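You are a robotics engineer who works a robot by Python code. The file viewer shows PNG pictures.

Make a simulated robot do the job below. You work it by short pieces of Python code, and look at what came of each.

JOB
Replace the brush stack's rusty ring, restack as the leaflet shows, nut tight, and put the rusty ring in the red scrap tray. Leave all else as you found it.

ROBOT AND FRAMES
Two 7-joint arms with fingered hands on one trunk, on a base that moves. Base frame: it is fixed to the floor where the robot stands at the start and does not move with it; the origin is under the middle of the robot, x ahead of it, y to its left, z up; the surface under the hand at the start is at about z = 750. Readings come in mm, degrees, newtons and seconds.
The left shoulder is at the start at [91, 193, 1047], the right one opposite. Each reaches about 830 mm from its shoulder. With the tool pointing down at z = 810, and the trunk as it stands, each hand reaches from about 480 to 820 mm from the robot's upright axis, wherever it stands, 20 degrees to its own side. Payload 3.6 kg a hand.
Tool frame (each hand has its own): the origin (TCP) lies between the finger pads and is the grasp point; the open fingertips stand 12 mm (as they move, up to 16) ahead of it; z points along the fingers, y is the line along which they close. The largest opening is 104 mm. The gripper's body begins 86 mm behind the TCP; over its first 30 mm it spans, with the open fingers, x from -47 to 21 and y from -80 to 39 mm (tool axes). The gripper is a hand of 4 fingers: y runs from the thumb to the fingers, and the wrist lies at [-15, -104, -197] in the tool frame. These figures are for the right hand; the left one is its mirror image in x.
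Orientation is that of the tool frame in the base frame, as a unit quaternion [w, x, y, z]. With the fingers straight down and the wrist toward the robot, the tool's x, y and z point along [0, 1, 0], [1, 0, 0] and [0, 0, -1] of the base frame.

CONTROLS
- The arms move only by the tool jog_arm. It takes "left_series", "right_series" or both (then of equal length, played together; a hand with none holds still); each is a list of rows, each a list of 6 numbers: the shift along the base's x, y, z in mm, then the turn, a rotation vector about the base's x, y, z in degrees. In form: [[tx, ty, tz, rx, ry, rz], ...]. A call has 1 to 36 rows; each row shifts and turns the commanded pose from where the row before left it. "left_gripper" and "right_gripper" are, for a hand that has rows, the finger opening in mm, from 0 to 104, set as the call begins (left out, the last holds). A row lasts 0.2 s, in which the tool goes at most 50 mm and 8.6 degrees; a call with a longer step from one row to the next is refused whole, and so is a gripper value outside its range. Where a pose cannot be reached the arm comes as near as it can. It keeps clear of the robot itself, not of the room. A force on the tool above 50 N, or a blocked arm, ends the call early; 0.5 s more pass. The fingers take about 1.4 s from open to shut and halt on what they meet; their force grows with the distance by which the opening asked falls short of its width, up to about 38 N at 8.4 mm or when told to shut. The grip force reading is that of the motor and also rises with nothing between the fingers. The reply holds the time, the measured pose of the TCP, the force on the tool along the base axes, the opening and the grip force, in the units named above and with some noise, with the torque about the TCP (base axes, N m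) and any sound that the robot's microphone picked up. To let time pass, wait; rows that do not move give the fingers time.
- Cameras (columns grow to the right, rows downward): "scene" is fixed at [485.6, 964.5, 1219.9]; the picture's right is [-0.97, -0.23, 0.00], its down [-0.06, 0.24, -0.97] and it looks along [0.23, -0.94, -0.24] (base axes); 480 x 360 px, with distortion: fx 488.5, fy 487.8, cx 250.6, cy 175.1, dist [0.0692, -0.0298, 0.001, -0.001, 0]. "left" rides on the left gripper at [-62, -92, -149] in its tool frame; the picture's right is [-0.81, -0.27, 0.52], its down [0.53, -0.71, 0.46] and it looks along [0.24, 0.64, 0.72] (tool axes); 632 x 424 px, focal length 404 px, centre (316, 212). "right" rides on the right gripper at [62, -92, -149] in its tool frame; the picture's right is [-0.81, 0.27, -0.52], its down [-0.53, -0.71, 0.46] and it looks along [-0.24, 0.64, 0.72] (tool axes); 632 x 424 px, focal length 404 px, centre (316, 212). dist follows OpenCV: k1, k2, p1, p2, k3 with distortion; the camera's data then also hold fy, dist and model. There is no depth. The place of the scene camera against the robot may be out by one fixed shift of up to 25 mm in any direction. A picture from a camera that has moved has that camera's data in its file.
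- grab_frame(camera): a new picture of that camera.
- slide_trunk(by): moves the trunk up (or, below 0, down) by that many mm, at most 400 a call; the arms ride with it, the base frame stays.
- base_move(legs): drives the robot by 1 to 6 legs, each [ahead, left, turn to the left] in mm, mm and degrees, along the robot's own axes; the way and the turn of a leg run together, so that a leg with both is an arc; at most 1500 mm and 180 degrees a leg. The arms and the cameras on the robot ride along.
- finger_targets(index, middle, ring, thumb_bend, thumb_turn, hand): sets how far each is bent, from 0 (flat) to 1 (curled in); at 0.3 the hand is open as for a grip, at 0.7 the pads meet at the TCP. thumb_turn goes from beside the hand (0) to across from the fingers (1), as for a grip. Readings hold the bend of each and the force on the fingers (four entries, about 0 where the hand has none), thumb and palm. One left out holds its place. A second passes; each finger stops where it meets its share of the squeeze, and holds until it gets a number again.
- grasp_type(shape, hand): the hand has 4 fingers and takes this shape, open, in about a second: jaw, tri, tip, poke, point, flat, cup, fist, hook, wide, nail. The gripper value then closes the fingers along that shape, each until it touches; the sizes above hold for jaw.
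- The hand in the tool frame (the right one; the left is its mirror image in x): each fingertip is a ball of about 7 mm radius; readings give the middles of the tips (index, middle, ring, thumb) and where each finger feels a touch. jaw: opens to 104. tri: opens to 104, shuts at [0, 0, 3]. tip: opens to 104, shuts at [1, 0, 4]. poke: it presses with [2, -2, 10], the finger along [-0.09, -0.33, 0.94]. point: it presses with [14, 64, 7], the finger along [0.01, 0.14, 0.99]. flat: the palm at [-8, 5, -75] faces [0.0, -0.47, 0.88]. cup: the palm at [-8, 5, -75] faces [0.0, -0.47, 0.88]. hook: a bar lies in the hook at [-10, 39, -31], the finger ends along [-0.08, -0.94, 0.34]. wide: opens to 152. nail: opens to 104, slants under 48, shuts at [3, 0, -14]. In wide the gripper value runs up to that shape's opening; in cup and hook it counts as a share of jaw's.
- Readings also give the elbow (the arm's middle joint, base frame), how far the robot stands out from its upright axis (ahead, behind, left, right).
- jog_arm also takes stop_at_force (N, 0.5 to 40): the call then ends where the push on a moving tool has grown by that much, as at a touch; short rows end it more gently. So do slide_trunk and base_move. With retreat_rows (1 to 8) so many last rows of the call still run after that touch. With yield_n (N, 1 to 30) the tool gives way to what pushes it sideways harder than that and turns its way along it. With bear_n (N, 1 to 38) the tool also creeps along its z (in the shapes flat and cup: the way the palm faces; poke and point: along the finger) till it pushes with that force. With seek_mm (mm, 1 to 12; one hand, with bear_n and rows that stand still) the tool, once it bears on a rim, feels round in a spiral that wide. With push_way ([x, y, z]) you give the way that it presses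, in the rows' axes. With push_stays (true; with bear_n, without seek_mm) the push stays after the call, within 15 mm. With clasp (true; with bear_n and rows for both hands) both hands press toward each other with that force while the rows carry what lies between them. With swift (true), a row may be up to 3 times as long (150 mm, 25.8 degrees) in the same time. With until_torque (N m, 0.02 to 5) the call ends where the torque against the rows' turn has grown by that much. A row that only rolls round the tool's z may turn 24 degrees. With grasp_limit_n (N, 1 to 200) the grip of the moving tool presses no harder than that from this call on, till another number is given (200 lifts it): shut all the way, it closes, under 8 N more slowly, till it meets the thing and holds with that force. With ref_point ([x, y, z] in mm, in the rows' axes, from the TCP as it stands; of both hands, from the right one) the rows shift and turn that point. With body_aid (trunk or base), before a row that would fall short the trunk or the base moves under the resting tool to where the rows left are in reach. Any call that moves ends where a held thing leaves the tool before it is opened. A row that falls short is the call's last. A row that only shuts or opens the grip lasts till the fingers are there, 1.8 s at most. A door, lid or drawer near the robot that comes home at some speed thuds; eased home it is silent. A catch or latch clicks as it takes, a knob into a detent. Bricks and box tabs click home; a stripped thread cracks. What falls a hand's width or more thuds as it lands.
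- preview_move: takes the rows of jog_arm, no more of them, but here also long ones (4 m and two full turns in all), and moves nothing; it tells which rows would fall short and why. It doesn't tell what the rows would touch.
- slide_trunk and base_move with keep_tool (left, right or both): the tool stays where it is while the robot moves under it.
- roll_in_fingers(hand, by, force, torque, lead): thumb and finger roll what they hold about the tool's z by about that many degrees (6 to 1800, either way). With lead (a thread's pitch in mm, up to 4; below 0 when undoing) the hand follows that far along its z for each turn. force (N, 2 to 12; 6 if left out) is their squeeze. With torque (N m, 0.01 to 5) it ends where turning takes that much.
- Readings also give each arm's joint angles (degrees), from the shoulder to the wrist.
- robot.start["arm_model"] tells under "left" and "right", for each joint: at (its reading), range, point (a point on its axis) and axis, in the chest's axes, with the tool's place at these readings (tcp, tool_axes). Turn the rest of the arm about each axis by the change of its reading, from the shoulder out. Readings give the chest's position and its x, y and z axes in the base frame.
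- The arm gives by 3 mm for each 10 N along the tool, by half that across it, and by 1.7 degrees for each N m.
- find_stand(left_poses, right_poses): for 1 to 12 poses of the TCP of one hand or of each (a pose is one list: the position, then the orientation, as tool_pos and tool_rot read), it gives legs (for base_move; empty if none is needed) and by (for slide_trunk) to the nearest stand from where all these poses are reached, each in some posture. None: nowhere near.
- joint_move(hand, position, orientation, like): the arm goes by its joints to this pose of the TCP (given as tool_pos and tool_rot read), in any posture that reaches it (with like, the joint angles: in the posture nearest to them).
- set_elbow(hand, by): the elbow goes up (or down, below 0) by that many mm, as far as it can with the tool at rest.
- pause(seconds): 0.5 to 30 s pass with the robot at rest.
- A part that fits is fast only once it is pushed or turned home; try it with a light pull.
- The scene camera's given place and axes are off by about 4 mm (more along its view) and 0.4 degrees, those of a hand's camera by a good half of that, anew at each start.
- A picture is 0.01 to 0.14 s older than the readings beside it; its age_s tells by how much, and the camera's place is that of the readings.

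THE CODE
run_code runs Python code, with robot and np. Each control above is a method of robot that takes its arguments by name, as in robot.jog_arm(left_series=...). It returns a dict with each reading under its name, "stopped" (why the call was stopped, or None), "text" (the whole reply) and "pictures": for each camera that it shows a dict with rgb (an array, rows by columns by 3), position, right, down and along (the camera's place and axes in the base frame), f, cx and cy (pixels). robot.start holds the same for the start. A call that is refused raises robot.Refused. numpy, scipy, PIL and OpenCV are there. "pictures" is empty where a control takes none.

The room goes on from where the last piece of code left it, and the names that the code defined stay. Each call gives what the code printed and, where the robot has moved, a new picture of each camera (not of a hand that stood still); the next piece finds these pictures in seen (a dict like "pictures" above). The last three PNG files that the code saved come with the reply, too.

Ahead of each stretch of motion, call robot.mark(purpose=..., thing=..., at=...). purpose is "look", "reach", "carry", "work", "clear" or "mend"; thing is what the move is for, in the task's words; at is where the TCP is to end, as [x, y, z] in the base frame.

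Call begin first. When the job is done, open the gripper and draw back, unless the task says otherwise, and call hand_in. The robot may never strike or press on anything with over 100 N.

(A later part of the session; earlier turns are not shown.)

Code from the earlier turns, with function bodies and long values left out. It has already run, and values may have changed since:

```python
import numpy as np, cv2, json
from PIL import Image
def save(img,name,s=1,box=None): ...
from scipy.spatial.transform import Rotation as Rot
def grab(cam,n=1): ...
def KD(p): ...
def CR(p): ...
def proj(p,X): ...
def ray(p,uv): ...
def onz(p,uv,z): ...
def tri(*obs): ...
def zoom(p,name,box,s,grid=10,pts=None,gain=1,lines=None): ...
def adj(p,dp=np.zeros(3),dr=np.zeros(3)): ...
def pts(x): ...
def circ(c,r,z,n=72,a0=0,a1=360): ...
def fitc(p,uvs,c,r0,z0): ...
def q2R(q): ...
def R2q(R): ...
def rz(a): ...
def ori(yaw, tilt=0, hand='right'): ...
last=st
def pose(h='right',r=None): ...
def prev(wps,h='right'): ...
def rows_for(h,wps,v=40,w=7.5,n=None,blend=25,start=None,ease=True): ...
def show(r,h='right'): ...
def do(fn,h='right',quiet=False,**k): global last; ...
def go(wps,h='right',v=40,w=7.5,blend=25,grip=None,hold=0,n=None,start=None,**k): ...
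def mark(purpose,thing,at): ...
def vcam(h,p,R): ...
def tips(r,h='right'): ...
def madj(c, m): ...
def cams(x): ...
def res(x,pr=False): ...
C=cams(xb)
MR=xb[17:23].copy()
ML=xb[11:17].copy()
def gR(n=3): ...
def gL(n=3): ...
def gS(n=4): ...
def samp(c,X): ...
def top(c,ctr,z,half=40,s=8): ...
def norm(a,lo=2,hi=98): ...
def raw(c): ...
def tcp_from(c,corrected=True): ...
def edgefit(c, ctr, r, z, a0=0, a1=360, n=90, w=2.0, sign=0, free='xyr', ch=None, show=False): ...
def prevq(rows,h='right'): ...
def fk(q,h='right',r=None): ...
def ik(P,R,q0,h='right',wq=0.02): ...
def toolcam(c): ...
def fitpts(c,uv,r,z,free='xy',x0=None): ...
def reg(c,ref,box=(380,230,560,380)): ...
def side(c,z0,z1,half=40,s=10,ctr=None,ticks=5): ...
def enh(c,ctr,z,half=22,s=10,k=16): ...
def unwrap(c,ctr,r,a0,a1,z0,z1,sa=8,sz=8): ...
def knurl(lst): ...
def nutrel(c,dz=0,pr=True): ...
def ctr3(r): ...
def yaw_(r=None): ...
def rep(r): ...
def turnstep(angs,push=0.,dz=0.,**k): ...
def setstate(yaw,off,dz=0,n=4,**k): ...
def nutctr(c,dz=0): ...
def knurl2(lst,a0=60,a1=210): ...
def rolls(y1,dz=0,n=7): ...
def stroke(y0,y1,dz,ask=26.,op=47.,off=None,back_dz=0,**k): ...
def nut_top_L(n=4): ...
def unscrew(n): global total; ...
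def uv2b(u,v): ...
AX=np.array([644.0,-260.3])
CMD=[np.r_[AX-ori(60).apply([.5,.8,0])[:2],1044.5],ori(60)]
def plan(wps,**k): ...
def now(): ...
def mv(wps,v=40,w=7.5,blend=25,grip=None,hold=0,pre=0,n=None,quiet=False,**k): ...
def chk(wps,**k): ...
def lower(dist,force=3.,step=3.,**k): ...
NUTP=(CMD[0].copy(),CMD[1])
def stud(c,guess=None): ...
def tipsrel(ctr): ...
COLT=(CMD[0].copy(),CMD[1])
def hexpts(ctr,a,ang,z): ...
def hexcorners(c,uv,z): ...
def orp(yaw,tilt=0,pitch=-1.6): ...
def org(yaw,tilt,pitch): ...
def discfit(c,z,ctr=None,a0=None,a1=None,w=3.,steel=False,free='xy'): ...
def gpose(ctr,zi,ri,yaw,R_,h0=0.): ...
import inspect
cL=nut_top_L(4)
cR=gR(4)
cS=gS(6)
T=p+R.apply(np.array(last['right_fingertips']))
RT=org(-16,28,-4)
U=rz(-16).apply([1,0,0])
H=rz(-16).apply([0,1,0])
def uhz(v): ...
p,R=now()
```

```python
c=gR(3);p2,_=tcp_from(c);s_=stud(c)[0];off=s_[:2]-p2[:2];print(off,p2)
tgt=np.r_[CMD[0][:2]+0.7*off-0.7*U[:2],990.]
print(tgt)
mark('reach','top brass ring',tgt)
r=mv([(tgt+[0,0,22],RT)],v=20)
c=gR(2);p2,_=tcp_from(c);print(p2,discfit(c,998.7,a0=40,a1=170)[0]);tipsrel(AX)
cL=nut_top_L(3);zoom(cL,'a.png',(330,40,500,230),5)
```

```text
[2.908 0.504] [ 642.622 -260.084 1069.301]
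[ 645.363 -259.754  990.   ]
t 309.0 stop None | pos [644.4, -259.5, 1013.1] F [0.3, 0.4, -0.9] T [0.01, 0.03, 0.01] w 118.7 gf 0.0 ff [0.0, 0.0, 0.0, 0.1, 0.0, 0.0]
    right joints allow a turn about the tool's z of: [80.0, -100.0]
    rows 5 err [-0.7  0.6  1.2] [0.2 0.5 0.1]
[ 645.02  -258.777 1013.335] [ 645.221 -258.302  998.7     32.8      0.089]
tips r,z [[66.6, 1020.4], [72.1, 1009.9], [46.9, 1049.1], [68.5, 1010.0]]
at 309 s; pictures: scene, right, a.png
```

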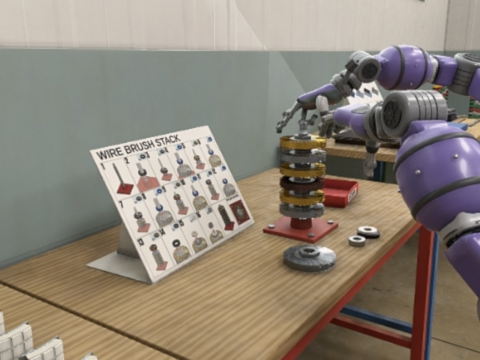

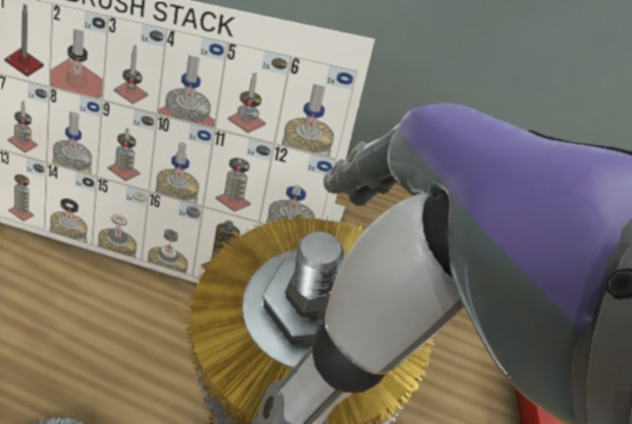

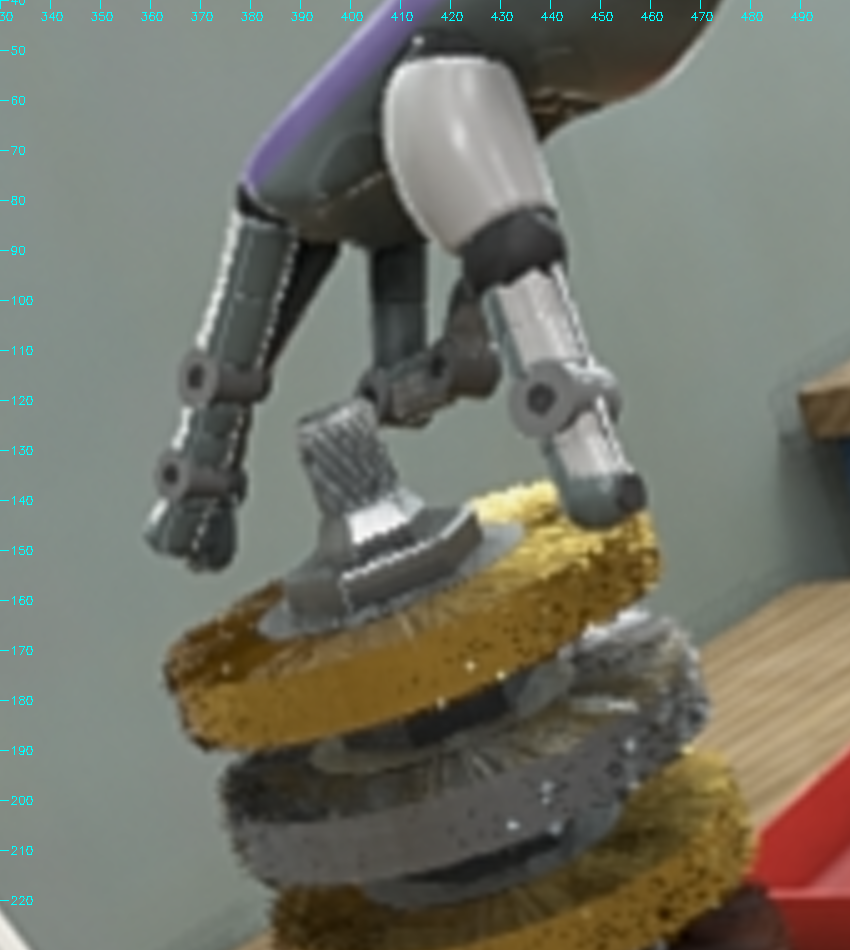

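```python
r=lower(23,force=5,step=5)
tipsrel(AX+[1,1])
if not r['stopped']:
    r=do('jog_arm',right_series=[[0]*6]*3,right_gripper=0,grasp_limit_n=200)
    print(r['text'])
    tipsrel(AX+[1,1])
cL=nut_top_L(3);zoom(cL,'a.png',(330,60,500,230),5)
```

```text
t 310.5 stop None | pos [644.8, -259.2, 989.4] F [0.2, -0.6, 0.3] T [-0.02, -0.01, 0.0] w 119.8 gf 0.4 ff [0.4, 0.0, 0.0, 0.0, 0.4, 0.0]
    right joints allow a turn about the tool's z of: [90.0, -110.0]
    now [ 644.4 -259.3  989.3] [[4.7, 59.3, -3.1], None, None, [-0.6, -54.3, -13.0]]
tips r,z [[66.5, 997.8], [71.4, 986.1], [48.6, 1025.2], [69.4, 986.1]]
t 311.6 stop None | pos [642.6, -259.1, 992.0] F [-2.4, -0.6, 3.1] T [0.09, -0.1, 0.07] w 104.2 gf 38.3 ff [20.5, 24.6, 0.0, 0.1, 45.9, 0.0]
    right joints allow a turn about the tool's z of: [90.0, -110.0]
clock: 311.6
left_tool_pos: [514.2, 51.2, 1030.2]
left_tool_rot: [0.324, 0.887, 0.327, -0.002]
left_force: [0.3, 0.5, 0.2]
left_mean force: [-0.11, -0.01, -0.07]
left_ft_torque: [-0.03, -0.01, -0.02]
left_grip_width: 103.8
left_gripper_force: 0.1
left_shape: jaw
left_bend: [0.3, 0.3, 0.3, 0.3, 0.97]
left_finger forces: [0.0, 0.1, 0.1, 0.0, 0.0, 0.1]
left_fingertips: [[-6.2, 58.4, 3.2], [11.0, 59.2, 4.8], [27.9, 60.3, -0.1], [1.0, -59.3, 2.6]]
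left_joint angles: [87.6, 43.2, -24.1, 121.5, 80.3, -61.2, 14.5]
left_elbow: [294.0, 398.4, 923.6]
right_tool_pos: [642.6, -259.1, 992.0]
right_tool_rot: [-0.123, 0.77, 0.59, 0.212]
right_force: [-2.4, -0.6, 3.1]
right_mean force: [-0.7, -0.95, 1.93]
right_ft_torque: [0.09, -0.1, 0.07]
right_grip_width: 104.2
right_gripper_force: 38.3
right_shape: tri
right_bend: [0.26, 0.27, 0.99, 0.3, 0.97]
right_finger forces: [20.5, 24.6, 0.0, 0.1, 45.9, 0.0]
right_fingertips: [[10.0, 62.9, 1.1], [-10.2, 63.8, 2.8], [-24.6, -6.5, -61.1], [0.2, -63.7, 0.4]]
right_touch: [[8.5, 58.9, 2.4], [-10.2, 61.3, 2.7], -, [0.8, -54.5, -9.7]]
right_joint angles: [-18.4, 119.6, 60.1, 95.1, 90.4, -45.0, 61.7]
right_elbow: [239.1, -448.2, 1138.6]
right joints allow a turn about the tool's z of: [90.0, -110.0]
trunk travel left (down, up): [-274.0, 262.0]
robot x, y, heading: [1.9, 3.3, -0.1]
stands out: [717.0, 289.0, 475.0, 524.0]
chest position: [74.5, -0.0, 1058.0]
chest axes: [[0.8143, 0.0, -0.5804], [0.0001, 1.0, 0.0001], [0.5804, -0.0001, 0.8143]]
tips r,z [[61.3, 999.8], [62.9, 988.8], [52.7, 1034.0], [65.4, 988.1]]
at 312 s; pictures: scene, right, a.png
```

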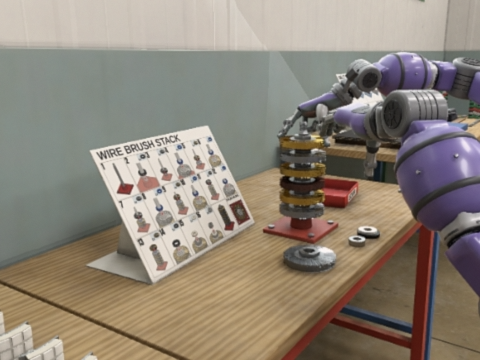

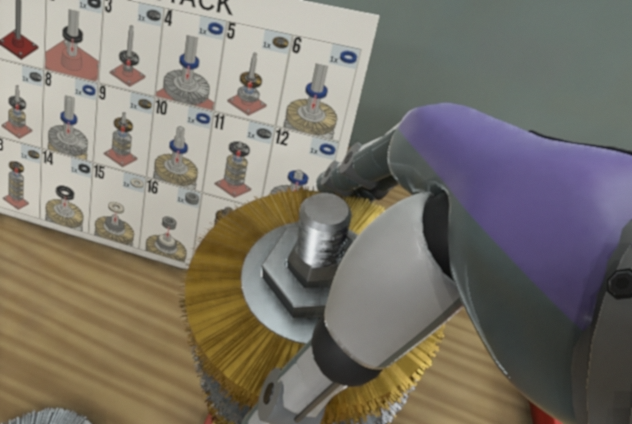

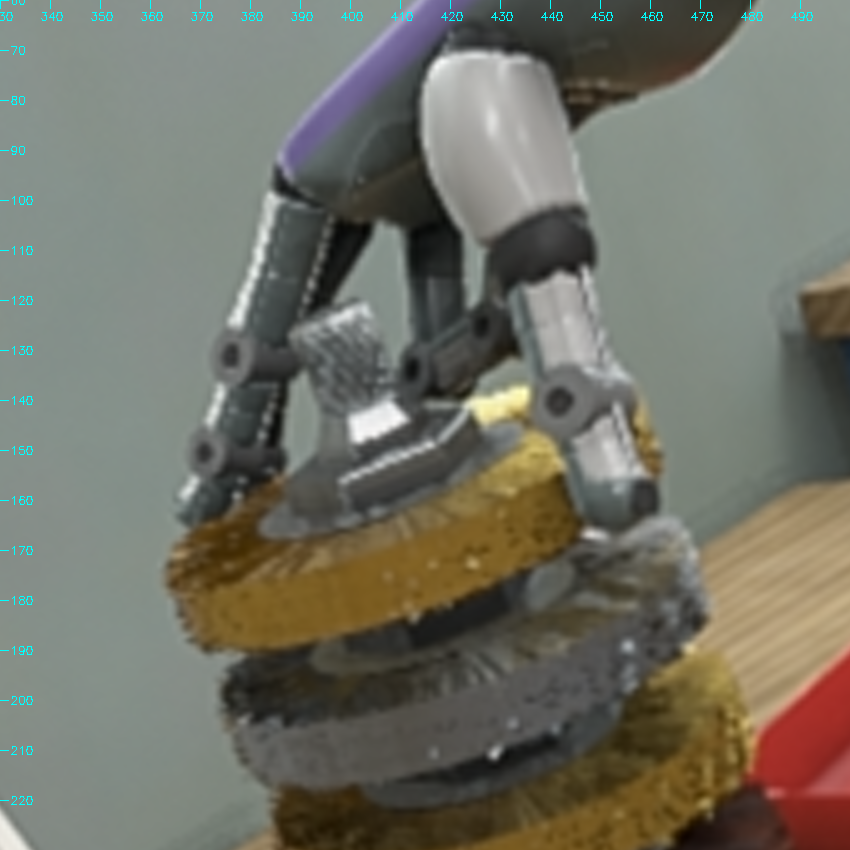

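```python
print(CMD[0])
CMD[0]=np.array([645.36,-259.75,989.])
mark('carry','top brass ring',CMD[0]+[0,0,16])
r=do('jog_arm',right_series=[[0,0,3,0,0,0]]+[[0,0,4,0,0,0]]*3+[[0,0,1,0,0,0]]+[[0]*6]*2)
CMD[0]=CMD[0]+[0,0,16]
def gi(r=None):
    r=r or last
    print('   mean',r.get('right_mean force') or r.get('right_mean_force'),'tips',[r['right_fingertips'][i] for i in (0,1,3)],'touch',r.get('right_touch'))
gi();tipsrel(AX+[1,1])
cL=nut_top_L(3);zoom(cL,'a.png',(330,60,500,230),5)
```

```text
[ 645.363 -259.754  989.   ]
t 313.5 stop None | pos [648.5, -251.1, 1019.6] F [13.2, 11.2, 17.9] T [-0.35, -0.33, 0.06] w 9.4 gf 37.8 ff [0.0, 27.4, 0.2, 0.0, 8.2, 0.0]
    right joints allow a turn about the tool's z of: [80.0, -100.0]
   mean [5.15, 7.87, 14.69] tips [[8.0, -0.4, -0.6], [-6.9, 13.3, 1.5], [15.3, 8.5, -5.6]] touch [None, [-10.2, 9.2, 5.5], None, [6.5, -4.0, -20.0]]
tips r,z [[15.4, 1023.8], [15.6, 1016.3], [46.7, 1064.4], [21.3, 1032.6]]
at 314 s; pictures: scene, right, a.png
```

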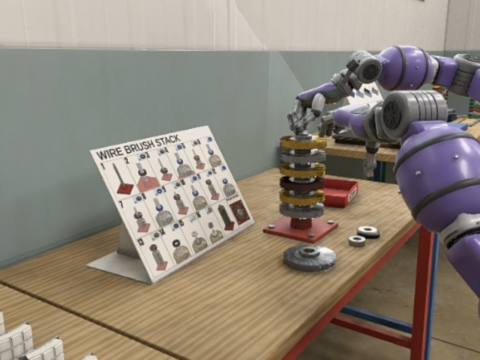

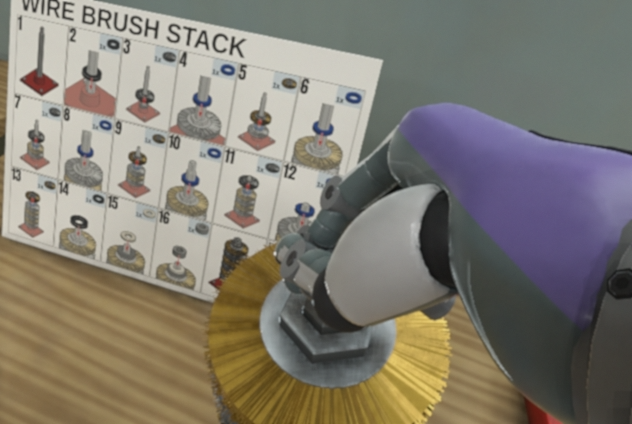

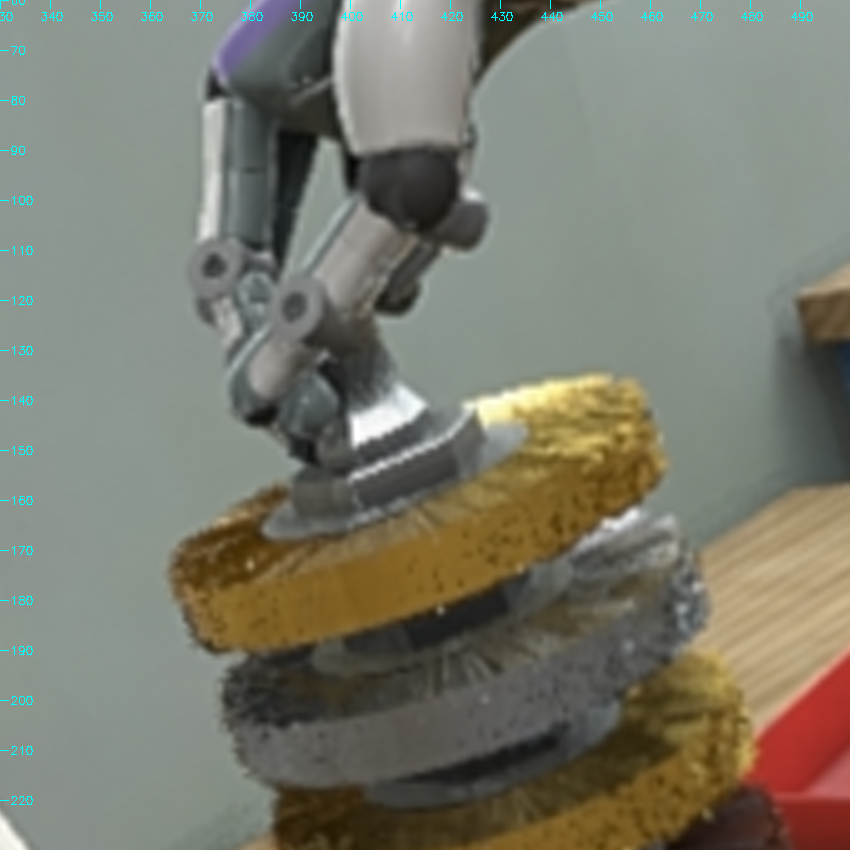

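```python
def two(c,psi,D=45,tilt=36):
    c=np.array(c,float);e=rz(psi).apply([0,1,0])
    return (c+D*e,ori(psi,tilt,'left')),(c-D*e,ori(psi,tilt,'right'))
def reach(c,psi,beta,tilt=36,bs=(0,0),dz=0):
    out=[]
    for h,(P,R) in zip(('left','right'),two(c,psi,tilt=tilt)):
        P2=rz(-beta).apply(P-np.r_[bs,dz]);R2=rz(-beta)*R
        best=None
        for q0 in (last[h+'_joint angles'],[60,60,0,90,90,-50,30],[30,40,10,90,60,-30,60]):
            q,e=ik(P2,R2,np.array(q0,float),h)
            if best is None or e<best[1]-.3: best=(q,e)
        q,e=best;pts_=fk(q,h)[2]
        out.append(f"{h[0]} e{e:4.1f} d{np.linalg.norm(pts_[5]-pts_[1]):4.0f} q{q.round().astype(int).tolist()}")
    return ' | '.join(out)
spots=dict(top=np.r_[AX,1062],low=np.r_[AX,881],pile=np.r_[uv2b(545,-215),762],pileup=np.r_[uv2b(545,-215),1062],new=np.r_[598,-59,762],rusty=np.r_[uv2b(690,250),762])
for beta,bs in ((0,(0,0)),(-20,(0,0)),(-20,(40,-15))):
    print(beta,bs)
    for k_,c in spots.items(): print('  ',k_,reach(c,-20 if k_ not in('new','rusty') else -8,beta,bs=bs))
```

```text
0 (0, 0)
   top l e 0.1 d 599 q[134, -18, -41, 24, 66, -68, 29] | r e 0.0 d 473 q[-14, 115, 65, 88, 103, -54, 54]
   low l e 0.0 d 575 q[108, -11, -47, 46, 57, -58, 33] | r e 0.0 d 443 q[-29, 110, 55, 97, 88, -29, 62]
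   pile l e 0.0 d 511 q[75, -20, -59, 75, 17, -62, 61] | r e 0.0 d 400 q[-25, 64, 48, 108, 100, -35, 15]
   pileup l e 0.0 d 522 q[124, -23, -54, 71, 51, -80, 76] | r e 0.0 d 412 q[-5, 78, 84, 105, 102, -84, 40]
   new l e 0.0 d 454 q[75, 22, -39, 94, 46, -62, 44] | r e 0.0 d 404 q[-63, 126, 77, 107, 39, -32, 103]
   rusty l e 0.0 d 580 q[96, 12, -39, 43, 68, -53, 10] | r e 0.0 d 534 q[85, 15, -34, 66, 42, -54, 43]
-20 (0, 0)
   top l e 0.0 d 529 q[119, 17, -40, 68, 61, -81, 50] | r e 0.0 d 527 q[-29, 147, 77, 69, 112, -49, 47]
   low l e 0.0 d 502 q[96, 20, -39, 78, 52, -68, 48] | r e 0.0 d 500 q[-43, 143, 68, 79, 100, -28, 54]
   pile l e 0.0 d 443 q[69, -1, -47, 97, 13, -71, 67] | r e 0.1 d 424 q[-52, 105, 62, 102, 112, -17, 18]
   pileup l e 0.0 d 455 q[116, -2, -45, 93, 44, -96, 83] | r e 0.0 d 435 q[-13, 107, 70, 99, 116, -59, 37]
   new l e 0.0 d 391 q[53, 43, -16, 110, 48, -61, 51] | r e 0.0 d 470 q[76, 10, -42, 89, 39, -63, 45]
   rusty l e 0.0 d 522 q[77, 44, -27, 71, 70, -53, 24] | r e 0.8 d 603 q[106, -21, -37, 13, 55, -38, 14]
-20 (40, -15)
   top l e 0.0 d 489 q[116, 21, -38, 83, 61, -86, 58] | r e 0.0 d 486 q[-24, 140, 73, 84, 109, -47, 56]
   low l e 0.0 d 459 q[90, 23, -37, 92, 49, -72, 54] | r e 0.0 d 457 q[-38, 138, 63, 93, 87, -25, 69]
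   pile l e 0.0 d 410 q[64, 0, -49, 105, 9, -75, 69] | r e 0.0 d 389 q[-42, 99, 50, 111, 102, -15, 26]
   pileup l e 0.0 d 423 q[115, -2, -46, 102, 44, -102, 89] | r e 0.0 d 402 q[-8, 100, 70, 108, 113, -63, 41]
   new l e 0.0 d 353 q[43, 42, -7, 119, 47, -64, 51] | r e 0.0 d 432 q[71, 12, -42, 100, 35, -67, 50]
   rusty l e 0.0 d 484 q[67, 50, -23, 84, 70, -52, 31] | r e 0.0 d 567 q[91, -10, -44, 51, 40, -50, 38]
at 314 s; pictures: none, as the robot has not moved
```

```python
p0_=np.array([642.2,-260.8,1068.5]);R0_=org(-16,28,-1.5)
for nm,a,b in (('ringPIP',(395,78),(302,101.5)),('ringDIP',(408.5,69.5),(312.5,101)),('idxPIP',(360,75),(287.5,92.5)),('idxDIP',(355.5,96),(282,101.5)),('thIP',(427,64.5),(328,103)),('thMCP',(415,36),(325,90))):
    X,e=tri((C['L1'],np.array(a)),(C['S'],np.array(b)));print(nm,R0_.inv().apply(X-p0_).round(1),e)
for beta,bs in ((-11,(0,0)),(-13,(25,-6))):
    print(beta,bs)
    for k_,c in spots.items(): print('  ',k_,reach(c,-18 if k_ not in('new','rusty') else -4,beta,bs=bs))
print(ML,MR)
```

```text
ringPIP [-29.1  23.5 -34. ] [array([-0. , -0.1]), array([-0.,  0.])]
ringDIP [-21.3  -8.3 -34.9] [array([0. , 0.3]), array([ 0. , -0.1])]
idxPIP [  1.3  55.3 -41.8] [array([-0.3, -1.4]), array([-0.1,  0.7])]
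idxDIP [  0.7  64.6 -16.9] [array([-0.3, -1. ]), array([-0. ,  0.5])]
thIP [  2.  -59.9 -23.4] [array([0. , 0.2]), array([ 0. , -0.1])]
thMCP [  6.4 -45.9 -55.2] [array([0. , 0.3]), array([ 0. , -0.1])]
-11 (0, 0)
   top l e 0.0 d 555 q[123, 4, -43, 57, 60, -77, 48] | r e 0.0 d 506 q[-24, 133, 73, 77, 111, -50, 47]
   low l e 0.0 d 529 q[100, 7, -44, 69, 50, -65, 46] | r e 0.0 d 478 q[-39, 129, 64, 86, 99, -27, 53]
   pile l e 0.0 d 472 q[72, -10, -53, 88, 12, -68, 67] | r e 0.1 d 415 q[-35, 91, 45, 104, 118, -20, 8]
   pileup l e 0.0 d 483 q[118, -13, -48, 85, 44, -91, 82] | r e 0.0 d 427 q[-6, 93, 71, 101, 111, -69, 36]
   new l e 0.0 d 406 q[63, 32, -26, 106, 41, -64, 53] | r e 0.0 d 450 q[-61, 144, 74, 95, 54, -25, 87]
   rusty l e 0.0 d 533 q[84, 31, -33, 67, 62, -53, 28] | r e 0.0 d 582 q[96, -2, -40, 41, 52, -48, 25]
-13 (25, -6)
   top l e 0.0 d 524 q[120, 9, -42, 70, 59, -81, 55] | r e 0.0 d 488 q[-23, 132, 72, 83, 110, -49, 51]
   low l e 0.0 d 497 q[96, 12, -42, 80, 48, -69, 52] | r e 0.0 d 458 q[-37, 129, 62, 92, 94, -26, 59]
   pile l e 0.0 d 447 q[68, -7, -54, 96, 9, -72, 69] | r e 0.1 d 400 q[-32, 89, 43, 108, 113, -20, 11]
   pileup l e 0.0 d 458 q[117, -11, -48, 92, 43, -96, 86] | r e 0.0 d 412 q[-6, 92, 71, 105, 111, -70, 38]
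   new l e 0.0 d 376 q[56, 35, -21, 114, 40, -66, 55] | r e 0.0 d 433 q[-63, 144, 77, 99, 49, -29, 91]
   rusty l e 0.0 d 503 q[77, 37, -30, 78, 61, -54, 34] | r e 0.0 d 565 q[92, -1, -41, 52, 48, -51, 32]
[ 1.891 -1.401  0.921 -0.082  0.194  0.249] [-0.056  0.874 -2.125 -0.205 -0.17   0.196]
at 314 s; pictures: none, as the robot has not moved
```

```python
def ikb(P,R,beta,h='right',q0=[95,35,-35,85,60,-65,40],bs=(0,0),wq=.02):
    q,e=ik(rz(-beta).apply(np.array(P,float)-np.r_[bs,0]),rz(-beta)*R,np.array(q0,float),h,wq);return q,e
beta=-14
for k_,c in spots.items():
    psi=-18 if k_ not in('new','rusty') else -4
    (Pl,Rl_),(Pr,Rr_)=two(c,psi)
    q,e=ikb(Pr,Rr_,beta);ql,el=ikb(Pl,Rl_,beta,'left');print(k_,'R',q.round(),round(e,1),fk(q)[2][3].round(),'L',ql.round(),round(el,1),fk(ql,'left')[2][3].round())
for nm,P,R in [('nutp',np.r_[NUTP[:2],762],ori(0)),('col',np.r_[COLT[:2],763],ori(0)),('tray',[600,-570,790],ori(-35))]+[('nut%d'%y,np.r_[AX,1034],ori(y)) for y in (-70,-50,-20,20,40,60,80)]:
    q,e=ikb(P,R,beta);print(nm,q.round(),round(e,1))
qa,e=ikb(np.r_[rz(beta).apply([644,-260,0])[:2],1068],rz(beta)*RT,beta,q0=last['right_joint angles'])
for Pb in ([560,-400,1000],[600,-370,960],[540,-420,1060]):
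    qb,e=ikb(Pb,ori(-18,36),beta,q0=[90,60,-20,95,60,-70,30]);print(qa.round(),qb.round(),e)
    print(np.array([rz(beta).apply(fk(qa+(qb-qa)*s)[0]) for s in np.linspace(0,1,9)]).round().tolist())
```

```text
top R [116.  31. -34.  74.  66. -85.  45.] 0.0 [ 366. -337. 1023.] L [121.   8. -41.  62.  59. -79.  50.] 0.0 [ 402.  218. 1045.]
low R [ 92.  36. -35.  83.  62. -67.  43.] 0.0 [ 323. -359.  920.] L [ 99.  12. -45.  73.  51. -65.  49.] 0.0 [377. 241. 928.]
pile R [ 59.  83. -42. 103. 105. -27.  17.] 0.0 [ 134. -498. 1000.] L [ 76.  -3. -58.  91.  15. -68.  75.] 0.0 [303. 153. 820.]
pileup R [ 92.  68. -11. 100.  94. -89.  41.] 0.0 [ 208. -478. 1003.] L [118.  -8. -49.  88.  45. -92.  84.] 0.0 [ 396.  128. 1027.]
new R [ 79.  22. -46.  92.  48. -58.  48.] 0.0 [ 311. -287.  845.] L [ 64.  42. -31. 109.  43. -58.  61.] 0.0 [225. 392. 843.]
rusty R [100.  -7. -44.  32.  58. -45.  21.] 0.0 [ 377. -133.  934.] L [ 82.  37. -33.  70.  64. -52.  31.] 0.0 [295. 368. 883.]
Traceback (most recent call last):
  File "code87", line 8, in <module>
    for nm,P,R in [('nutp',np.r_[NUTP[:2],762],ori(0)),('col',np.r_[COLT[:2],763],ori(0)),('tray',[600,-570,790],ori(-35))]+[('nut%d'%y,np.r_[AX,1034],ori(y)) for y in (-70,-50,-20,20,40,60,80)]:
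                           ~~~~~^^^^^^^^^^^^^^
ValueError: setting an array element with a sequence. The requested array has an inhomogeneous shape after 1 dimensions. The detected shape was (2,) + inhomogeneous part.
at 314 s; pictures: none, as the robot has not moved
```

```python
print(NUTP,COLT)
for nm,P,R in [('nutp',[498,-186,762],ori(0)),('col',[472.5,-261,763],ori(0)),('tray',[600,-570,790],ori(-35))]+[('nut%d'%y,np.r_[AX,1034],ori(y)) for y in (-90,-70,-50,-20,20,40,60,80)]:
    q,e=ikb(P,R,beta);print(nm,q.round(),round(e,1))
qa,e=ikb(np.r_[rz(beta).apply([644,-260,0])[:2],1068],rz(beta)*RT,beta,q0=last['right_joint angles'])
for Pb in ([560,-400,1000],[600,-370,960],[540,-420,1060]):
    qb,e=ikb(Pb,ori(-18,36),beta,q0=[90,60,-20,95,60,-70,30]);print(qa.round(),qb.round(),e)
    print(np.array([rz(beta).apply(fk(qa+(qb-qa)*s)[0]) for s in np.linspace(0,1,9)]).round().tolist())
```

```text
(array([ 497.914, -185.936,  761.601]), Rotation.from_matrix(array([[ 0.,  1.,  0.],
                            [ 1.,  0.,  0.],
                            [ 0.,  0., -1.]]))) (array([ 472.51 , -260.918,  762.978]), Rotation.from_matrix(array([[ 0.,  1.,  0.],
                            [ 1.,  0.,  0.],
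                            [ 0.,  0., -1.]])))
nutp [ 84.  34. -57. 117.  33. -86.  50.] 0.0
col [ 79.  48. -51. 121.  39. -79.  44.] 0.0
tray [101.  40. -47.  52.  43. -65.  26.] 0.0
nut-90 [ 142.  -13.  -63.   11.   30. -110.   87.] 9.5
nut-70 [ 135.   -1.  -59.   40.   31. -114.   77.] 0.0
nut-50 [ 131.    8.  -57.   57.   35. -110.   65.] 0.0
nut-20 [127.  16. -53.  67.  46. -99.  41.] 0.0
nut20 [126.  18. -46.  59.  65. -90.  -2.] 0.0
nut40 [128.  14. -41.  44.  71. -93. -29.] 0.0
nut60 [139.   4. -33.  11.  70. -96. -62.] 5.7
nut80 [ 138.    4.  -34.   11.   73. -101.  -79.] 27.8
[-13. 123.  64.  88.  98. -54.  56.] [ 99.  46. -23.  84.  74. -84.  36.] 0.006072802488356387
[[562.0, -408.0, 1068.0], [505.0, -514.0, 1091.0], [444.0, -591.0, 1085.0], [401.0, -633.0, 1053.0], [390.0, -640.0, 1008.0], [413.0, -615.0, 970.0], [460.0, -562.0, 953.0], [514.0, -488.0, 964.0], [560.0, -400.0, 1000.0]]
[-13. 123.  64.  88.  98. -54.  56.] [ 97.  40. -26.  81.  69. -78.  36.] 0.006035104255363892
[[562.0, -408.0, 1068.0], [504.0, -524.0, 1087.0], [441.0, -606.0, 1073.0], [399.0, -650.0, 1031.0], [393.0, -655.0, 975.0], [426.0, -622.0, 928.0], [484.0, -558.0, 907.0], [548.0, -471.0, 920.0], [600.0, -370.0, 960.0]]
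[-13. 123.  64.  88.  98. -54.  56.] [108.  47. -22.  80.  76. -91.  35.] 0.009051806754223424
[[562.0, -408.0, 1068.0], [502.0, -517.0, 1101.0], [437.0, -595.0, 1102.0], [390.0, -638.0, 1075.0], [378.0, -646.0, 1035.0], [401.0, -623.0, 1003.0], [448.0, -573.0, 994.0], [500.0, -502.0, 1014.0], [540.0, -420.0, 1060.0]]
at 314 s; pictures: none, as the robot has not moved
```

```python
mark('mend','fingers off the stud',[645,-260,1070])
r=do('jog_arm',right_series=[[0,0,12,0,0,0],[0,0,8,0,0,0],[0,0,12,0,0,0],[0,0,18,0,0,0],[0,0,12,0,0,0],[0,0,3,0,0,0]],right_gripper=72)
if r['stopped'] is None and r['right_tool_pos'][2]>1062:
    Lbefore=nut_top_L(4)
    mark('reach','upper rings, with both hands',[562,-408,1070])
    r=do('base_move',legs=[[0,0,-14]]);show(r,'left');print(r['robot x, y, heading'])
```

```text
t 315.2 stop None | pos [643.5, -259.3, 1069.6] F [-0.5, 0.2, -0.3] T [0.0, 0.0, -0.01] w 70.8 gf 0.1 ff [0.0, 0.0, 0.1, 0.0, 0.0, 0.1]
    right joints allow a turn about the tool's z of: [70.0, -100.0]
t 316.6 stop None | pos [562.1, -406.6, 1069.7] F [0.4, 0.4, 0.3] T [0.02, -0.02, 0.01] w 70.8 gf 0.1 ff [0.0, 0.0, 0.1, 0.1, 0.1, 0.0]
t 316.6 stop None | pos [511.8, -74.9, 1029.1] F [0.2, 0.4, -0.6] T [-0.02, -0.01, 0.02] w 103.8 gf 0.1 ff [0.0, 0.0, 0.0, 0.1, 0.0, 0.1]
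[1.0, 3.2, -14.1]
at 317 s; pictures: scene, right, left
```

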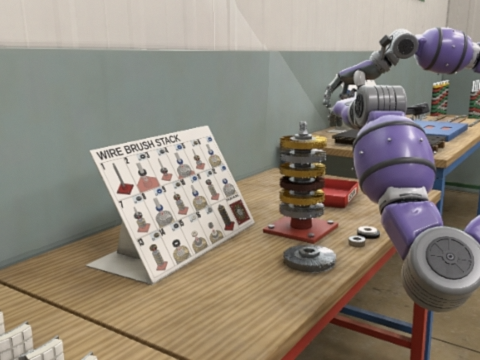

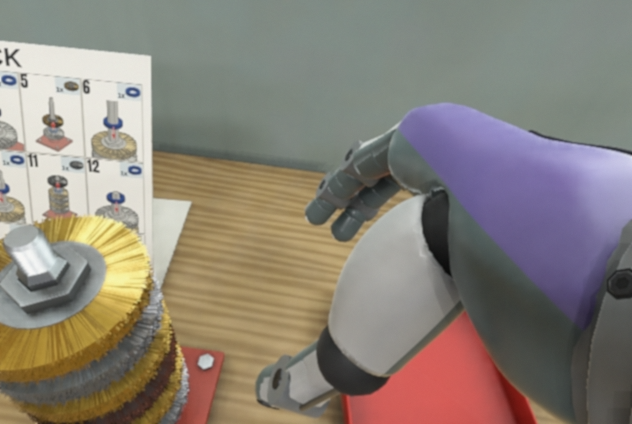

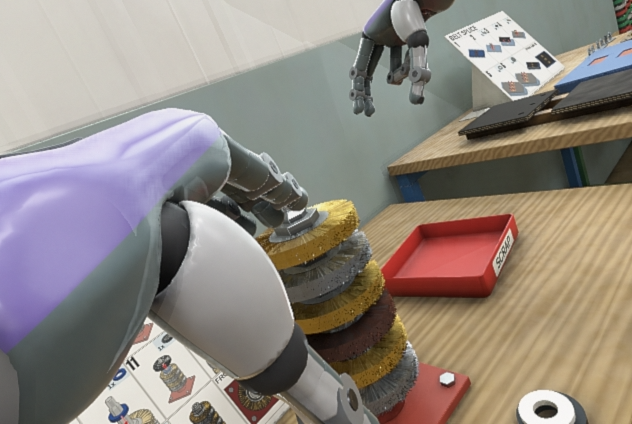

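```python
beta=-14.1
Pb=np.array([580.,-392,1000]);Rb_=ori(-18,36)
def ikn(P,R,h='right',q0=None):
    return ik(np.array(P,float),R,np.array(q0 if q0 is not None else last[h+'_joint angles'],float),h)
qb,e=ikn(Pb,Rb_,q0=[98,44,-25,84,72,-82,36]);print(qb.round(),e,last['chest axes'])
mark('reach','upper rings, with both hands',Pb)
try:
    r=do('joint_move',hand='right',position=[float(v) for v in Pb],orientation=[float(v) for v in R2q(Rb_)],like=[float(v) for v in qb])
    print(r['right_joint angles'],r['right_elbow'],r['left_joint angles'],r['chest position'])
    r=do('grasp_type',shape='tip',hand='right');print(r['right_fingertips'])
    r=do('grasp_type',h='left',shape='tip',hand='left');print(r['left_fingertips'])
except robot.Refused as ex: print('refused',ex)
```

```text
[101.  43. -25.  81.  72. -83.  36.] 0.0012963047859885408 [[0.7898, -0.1969, -0.5809], [0.2418, 0.9703, -0.0001], [0.5637, -0.1404, 0.814]]
t 320.6 stop None | pos [580.5, -391.7, 999.1] F [0.3, 0.3, 0.5] T [-0.02, 0.0, -0.01] w 70.8 gf 0.2 ff [0.0, 0.0, 0.0, 0.0, 0.0, 0.0]
[101.6, 43.5, -25.9, 81.1, 72.2, -82.2, 36.3] [212.5, -465.0, 973.9] [87.6, 43.3, -24.2, 121.5, 80.4, -61.0, 14.5] [71.6, -18.5, 1058.7]
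t 321.5 stop None | pos [580.5, -391.7, 999.1] F [0.4, 0.1, -1.4] T [-0.02, -0.01, 0.05] w 103.9 gf 0.1 ff [0.0, 0.0, 0.1, 0.0, 0.0, 0.0]
[[0.4, 59.1, 2.6], [-8.7, -4.2, -41.8], [-25.3, -7.0, -55.8], [0.2, -60.2, 1.6]]
t 322.4 stop None | pos [511.7, -75.2, 1029.1] F [1.6, -0.7, -0.6] T [0.0, 0.0, 0.0] w 97.8 gf 0.1 ff [0.1, 0.0, 0.1, 0.0, 0.0, 0.0]
[[1.2, 57.8, 1.8], [9.2, -2.9, -42.2], [25.4, -8.1, -51.1], [1.0, -59.3, 2.6]]
at 322 s; pictures: scene, right, left
```

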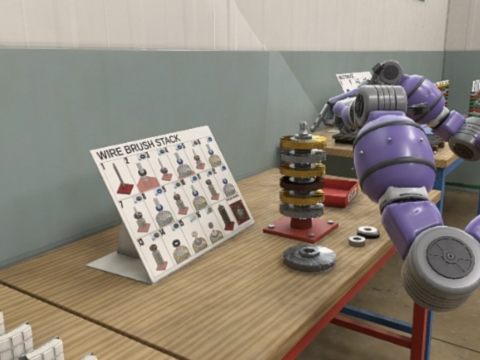

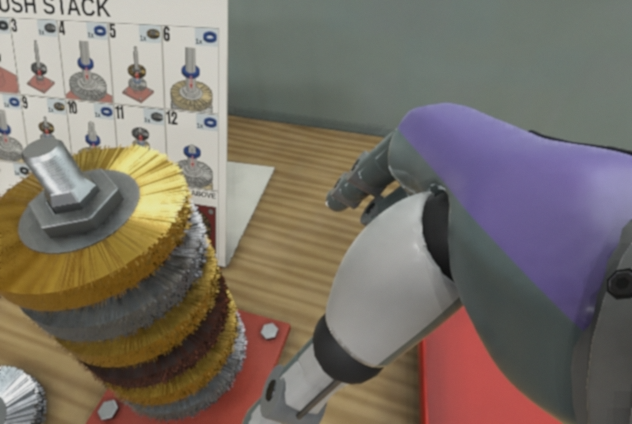

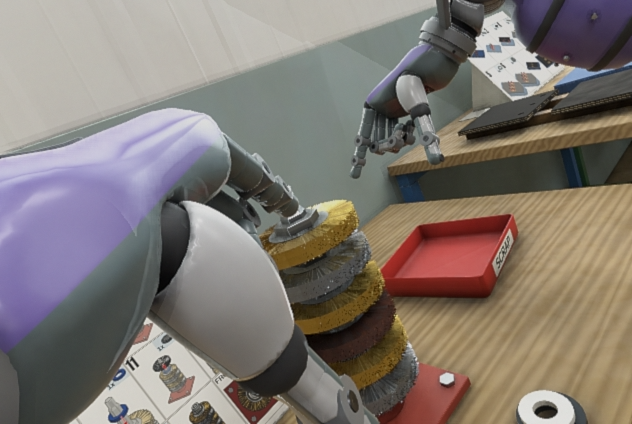

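```python
def gLm(n=3): return madj(grab('left',n),ML)
cL=gLm(4);cR=gR(4);cS=gS(4)
p,R=pose();T=p+R.apply(np.array(last['right_fingertips']))
zoom(cL,'a.png',(340,85,460,190),8,pts=proj(cL,T))
zoom(cS,'b.png',(300,80,360,140),12,pts=proj(cS,T))
print(stud(cR)[0],discfit(cR,998.7,a0=0,a1=360)[0],discfit(cL,998.7,a0=120,a1=250)[0])
print(last['left_fingertips'])
```

```text
[ 642.918 -261.956 1040.       8.25     0.201] [ 643.36  -261.174  998.7     32.8      0.161] [ 640.244 -256.267  998.7     32.8      0.237]
[[1.2, 57.8, 1.8], [9.2, -2.9, -42.2], [25.4, -8.1, -51.1], [1.0, -59.3, 2.6]]
at 325 s; pictures: a.png, b.png
```

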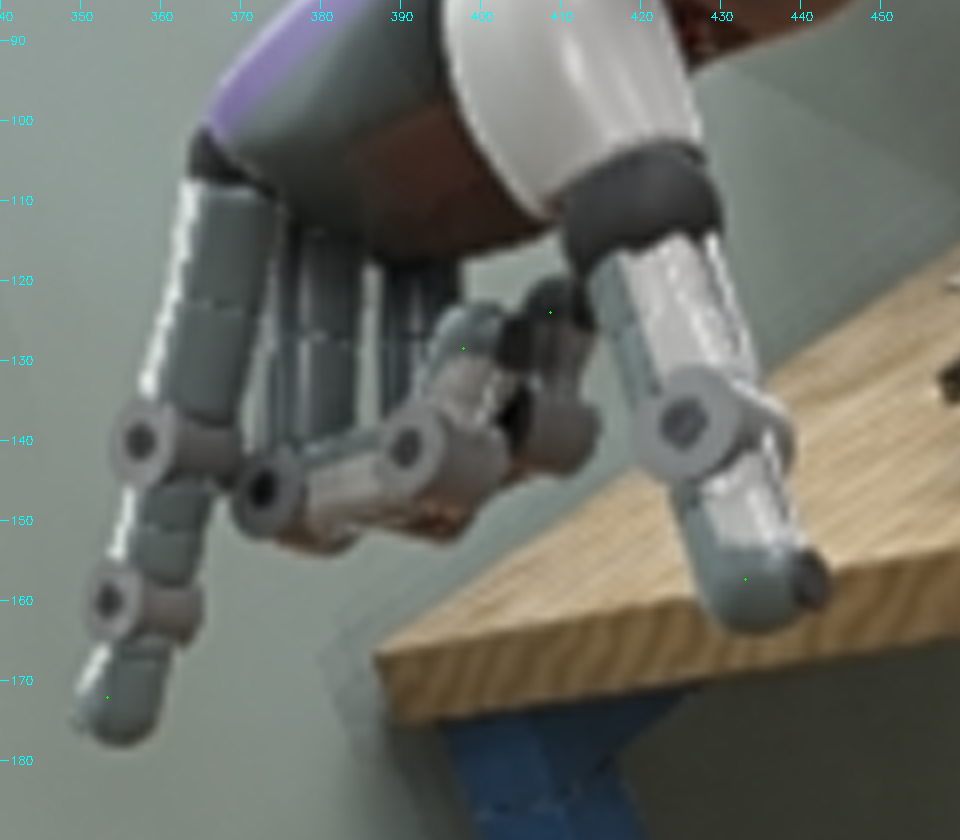

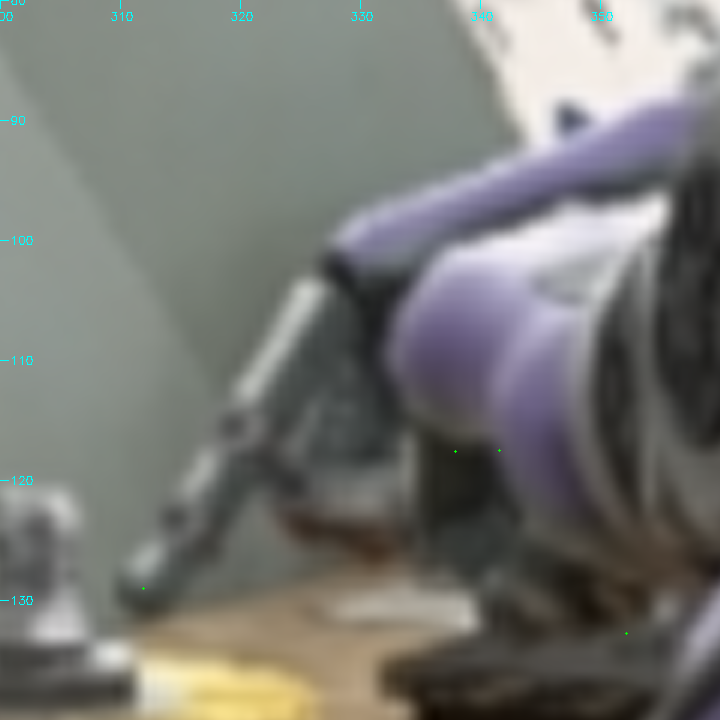

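```python
def ontool(c,uv,x,p,R):
    o=R.inv().apply(c['position']-p);d=R.inv().apply(ray(c,np.array(uv,float)));return o+d*(x-o[0])/d[0]
for nm,uv,x in (('mPIP',(372.6,146),-1),('mDIP',(391,141),-1),('iPIP',(357.5,140),11),('iDIP',(353.5,160),9),('thIP',(425.5,137.5),10)):
    print(nm,ontool(cL,uv,x,p,R).round(1))
A_=ontool(cL,(372.6,146),-1,p,R)-[9,0,0];B_=ontool(cL,(391,141),-1,p,R)-[9,0,0]
for tilt in (36,40,44):
    for w in (56,64,72):
        R_=ori(0,tilt);y=w/2+7.5;tip=R_.apply([0,y,4]);D=np.sqrt(62**2-y**2)+tip[1]
        o=[]
        for X in (A_,B_,(A_+B_)/2,np.array([-29,24,-34.])):
            v=R_.apply(X)+[0,-D,0];o.append((round(np.hypot(v[0],v[1])-8-56),round(v[2]-tip[2])))
        print(tilt,w,round(D,1),o)
```

```text
mPIP [ -1.   28.9 -28.5]
mDIP [ -1.   -0.3 -29.1]
iPIP [ 11.   44.1 -36.2]
iDIP [  9.   51.3 -11.8]
thIP [ 10.  -56.6 -18.7]
36 56 53.2 [(19, 20), (14, 21), (15, 21), (36, 14)]
36 64 50.1 [(16, 20), (11, 21), (12, 21), (33, 14)]
36 72 46.5 [(13, 20), (8, 21), (9, 21), (29, 14)]
40 56 53.4 [(20, 18), (16, 19), (17, 19), (36, 10)]
40 64 50.4 [(18, 18), (13, 19), (14, 19), (33, 10)]
40 72 46.7 [(14, 18), (9, 19), (10, 19), (30, 10)]
44 56 53.6 [(22, 16), (17, 17), (18, 17), (37, 7)]
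44 64 50.6 [(19, 16), (14, 17), (15, 17), (34, 7)]
44 72 47.0 [(15, 16), (10, 17), (12, 17), (31, 7)]
at 325 s; pictures: none, as the robot has not moved
```

```python
HS=('left','right')
CM={h:list(pose(h)) for h in HS}
def show2(r):
    print('t',r['clock'],'stop',r['stopped'])
    for h in HS:
        F=r.get(h+'_mean force') or r[h+'_force']
        print('  ',h[0],'pos',r[h+'_tool_pos'],'err',(np.array(r[h+'_tool_pos'])-CM[h][0]).round(1),'rot',np.degrees((pose(h,r)[1]*CM[h][1].inv()).as_rotvec()).round(1),'F',F,'w',r[h+'_grip_width'],'ff',r[h+'_finger forces'])
    ex=[l for l in r['text'].split('\n') if not l.startswith(('left_','right_','clock','trunk','robot x','stands out','chest','right joints','left joints'))]
    if ex: print('   ',' | '.join(ex))
def plan2(wl,wr,n=None,**k):
    a=rows_for('left',wl,start=CM['left'],n=n,**k);b=rows_for('right',wr,start=CM['right'],n=n,**k)
    while len(a)!=len(b):
        n=max(len(a),len(b));a=rows_for('left',wl,start=CM['left'],n=n,**k);b=rows_for('right',wr,start=CM['right'],n=n,**k)
    return a,b
def pv2(a,b):
    r=robot.preview_move(left_series=a,right_series=b);t=[l for l in r['text'].split('\n') if 'fingertips' not in l];print(len(a),t);return r['text'].count('every row is in reach')>=1 and 'short' not in r['text']
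def run2(a,b,hold=0,grip=None,**k):
    global last
    z=[[0.]*6]*hold
    if grip is not None: k['left_gripper']=k['right_gripper']=float(grip)
    r=robot.jog_arm(left_series=a+z,right_series=b+z,**k);last=r
    for h,rows in (('left',a),('right',b)):
        for w in rows: CM[h]=[CM[h][0]+np.array(w[:3]),Rot.from_rotvec(np.radians(w[3:]))*CM[h][1]]
    show2(r);return r
PSI=-18;TILT=38;AX2=np.array([643.7,-260.8])
(l1,r1_),(l2,r2_)=two(np.r_[AX2,935],PSI,100,TILT),two(np.r_[AX2,920],PSI,62,TILT)
a,b=plan2([l1,l2+(20,)],[r1_,r2_+(20,)],v=36,w=7)
pv2(a,b)
```

```text
12 ['every row is in reach']
at 327 s; pictures: scene
```

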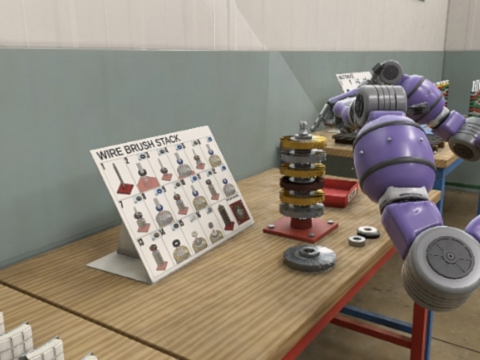

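```python
r=robot.preview_move(left_series=a,right_series=b);print(r['text']);print({k:v for k,v in r.items() if k not in('text','pictures')})
r=robot.preview_move(right_series=[[600,0,0,0,0,0]]);print(r['text'])
r=robot.preview_move(right_series=[[0,0,900,0,0,0]]);print(r['text'])
```

```text
every row is in reach
left fingertips at the last pose, as now bent (base frame): [[718.0, -221.0, 919.0], [671.0, -166.0, 952.0], [673.0, -148.0, 948.0], [606.0, -184.0, 919.0]]
right fingertips at the last pose, as now bent (base frame): [[680.0, -336.0, 919.0], [610.0, -353.0, 951.0], [601.0, -369.0, 949.0], [567.0, -300.0, 920.0]]
{'stopped': None, 'every row is in reach': '', 'left fingertips at the last pose, as now bent (base frame)': [[718.0, -221.0, 919.0], [671.0, -166.0, 952.0], [673.0, -148.0, 948.0], [606.0, -184.0, 919.0]], 'right fingertips at the last pose, as now bent (base frame)': [[680.0, -336.0, 919.0], [610.0, -353.0, 951.0], [601.0, -369.0, 949.0], [567.0, -300.0, 920.0]]}
right hand would fall short: row 1 (row 1: the arm is stretched; short by 471.0 mm and 0.0 degrees; no clear posture reaches the last pose from here; it does with the base 600.0 mm ahead and 0.0 to the left; with body_aid the robot looks for a place from which the rows are in reach)
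right fingertips at the last pose, as now bent (base frame): [[1236.0, -408.0, 999.0], [1166.0, -423.0, 1032.0], [1157.0, -440.0, 1030.0], [1123.0, -372.0, 998.0]]
right hand would fall short: row 1 (row 1: the arm is stretched; short by 643.0 mm and 0.0 degrees; no clear posture reaches the last pose from here; with body_aid the robot looks for a place from which the rows are in reach)
right fingertips at the last pose, as now bent (base frame): [[636.0, -408.0, 1899.0], [566.0, -423.0, 1932.0], [557.0, -440.0, 1930.0], [523.0, -372.0, 1898.0]]
at 329 s; pictures: scene
```

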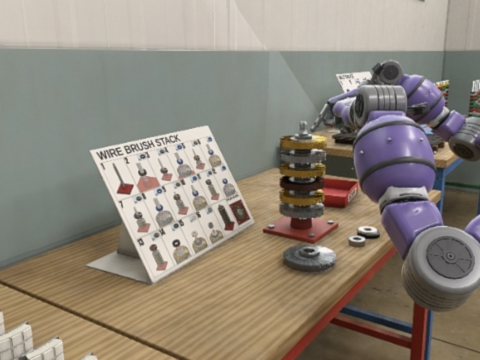

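```python
mark('reach','upper three rings',r2_[0])
r=run2(a,b,hold=1,grip=68,grasp_limit_n=200)
def tips2(ctr,psi=PSI,r=None):
    r=r or last;out={}
    for h in HS:
        p,R=pose(h,r);T=p+R.apply(np.array(r[h+'_fingertips'])[[0,3]]);out[h]=T
        q=rz(-psi).apply(T-np.r_[ctr[:2],0]);print('  ',h[0],'idx',q[0].round(1),'r',np.hypot(*q[0,:2]).round(1),'th',q[1].round(1),'r',np.hypot(*q[1,:2]).round(1),'tool',np.array(r[h+'_fingertips'])[[0,3]].tolist())
    return out
tips2(AX2)
cL=gLm(3);cR=gR(3)
def ringlines(c,ctr,zs,r=57):
    th=np.radians(np.arange(0,361,6));return [proj(c,np.c_[ctr[0]+r*np.cos(th),ctr[1]+r*np.sin(th),np.full(len(th),z)]) for z in zs]
zoom(cL,'a.png',(200,0,632,424),2.4,lines=ringlines(cL,AX2,[908.2,926.2]));zoom(cR,'b.png',(0,0,432,424),2.4,lines=ringlines(cR,AX2,[908.2,926.2]))
```

```text
t 332.4 stop None
   l pos [662.0, -202.3, 921.4] err [-0.9 -0.5  1.4] rot [-0.2 -0.1 -0.1] F [1.0, -0.6, -0.7] w 68.6 ff [0.0, 0.0, 0.0, 0.0, 0.1, 0.1]
   r pos [624.1, -319.9, 920.6] err [-0.4 -0.1  0.6] rot [0.3 0.1 0.1] F [0.1, -0.3, -0.7] w 72.1 ff [0.0, 0.0, 0.0, 0.0, 0.0, 0.0]
   l idx [ 40.6  58.9 919. ] r 71.6 th [-42.9  59.8 918.7] r 73.6 tool [[-0.2, 41.3, 3.4], [0.4, -42.2, 3.0]]
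   r idx [ 39.6 -60.2 917.7] r 72.1 th [-43.1 -60.2 919. ] r 74.1 tool [[-0.2, 40.0, 3.4], [0.6, -42.7, 2.7]]
at 332 s; pictures: scene, right, left, a.png, b.png
```

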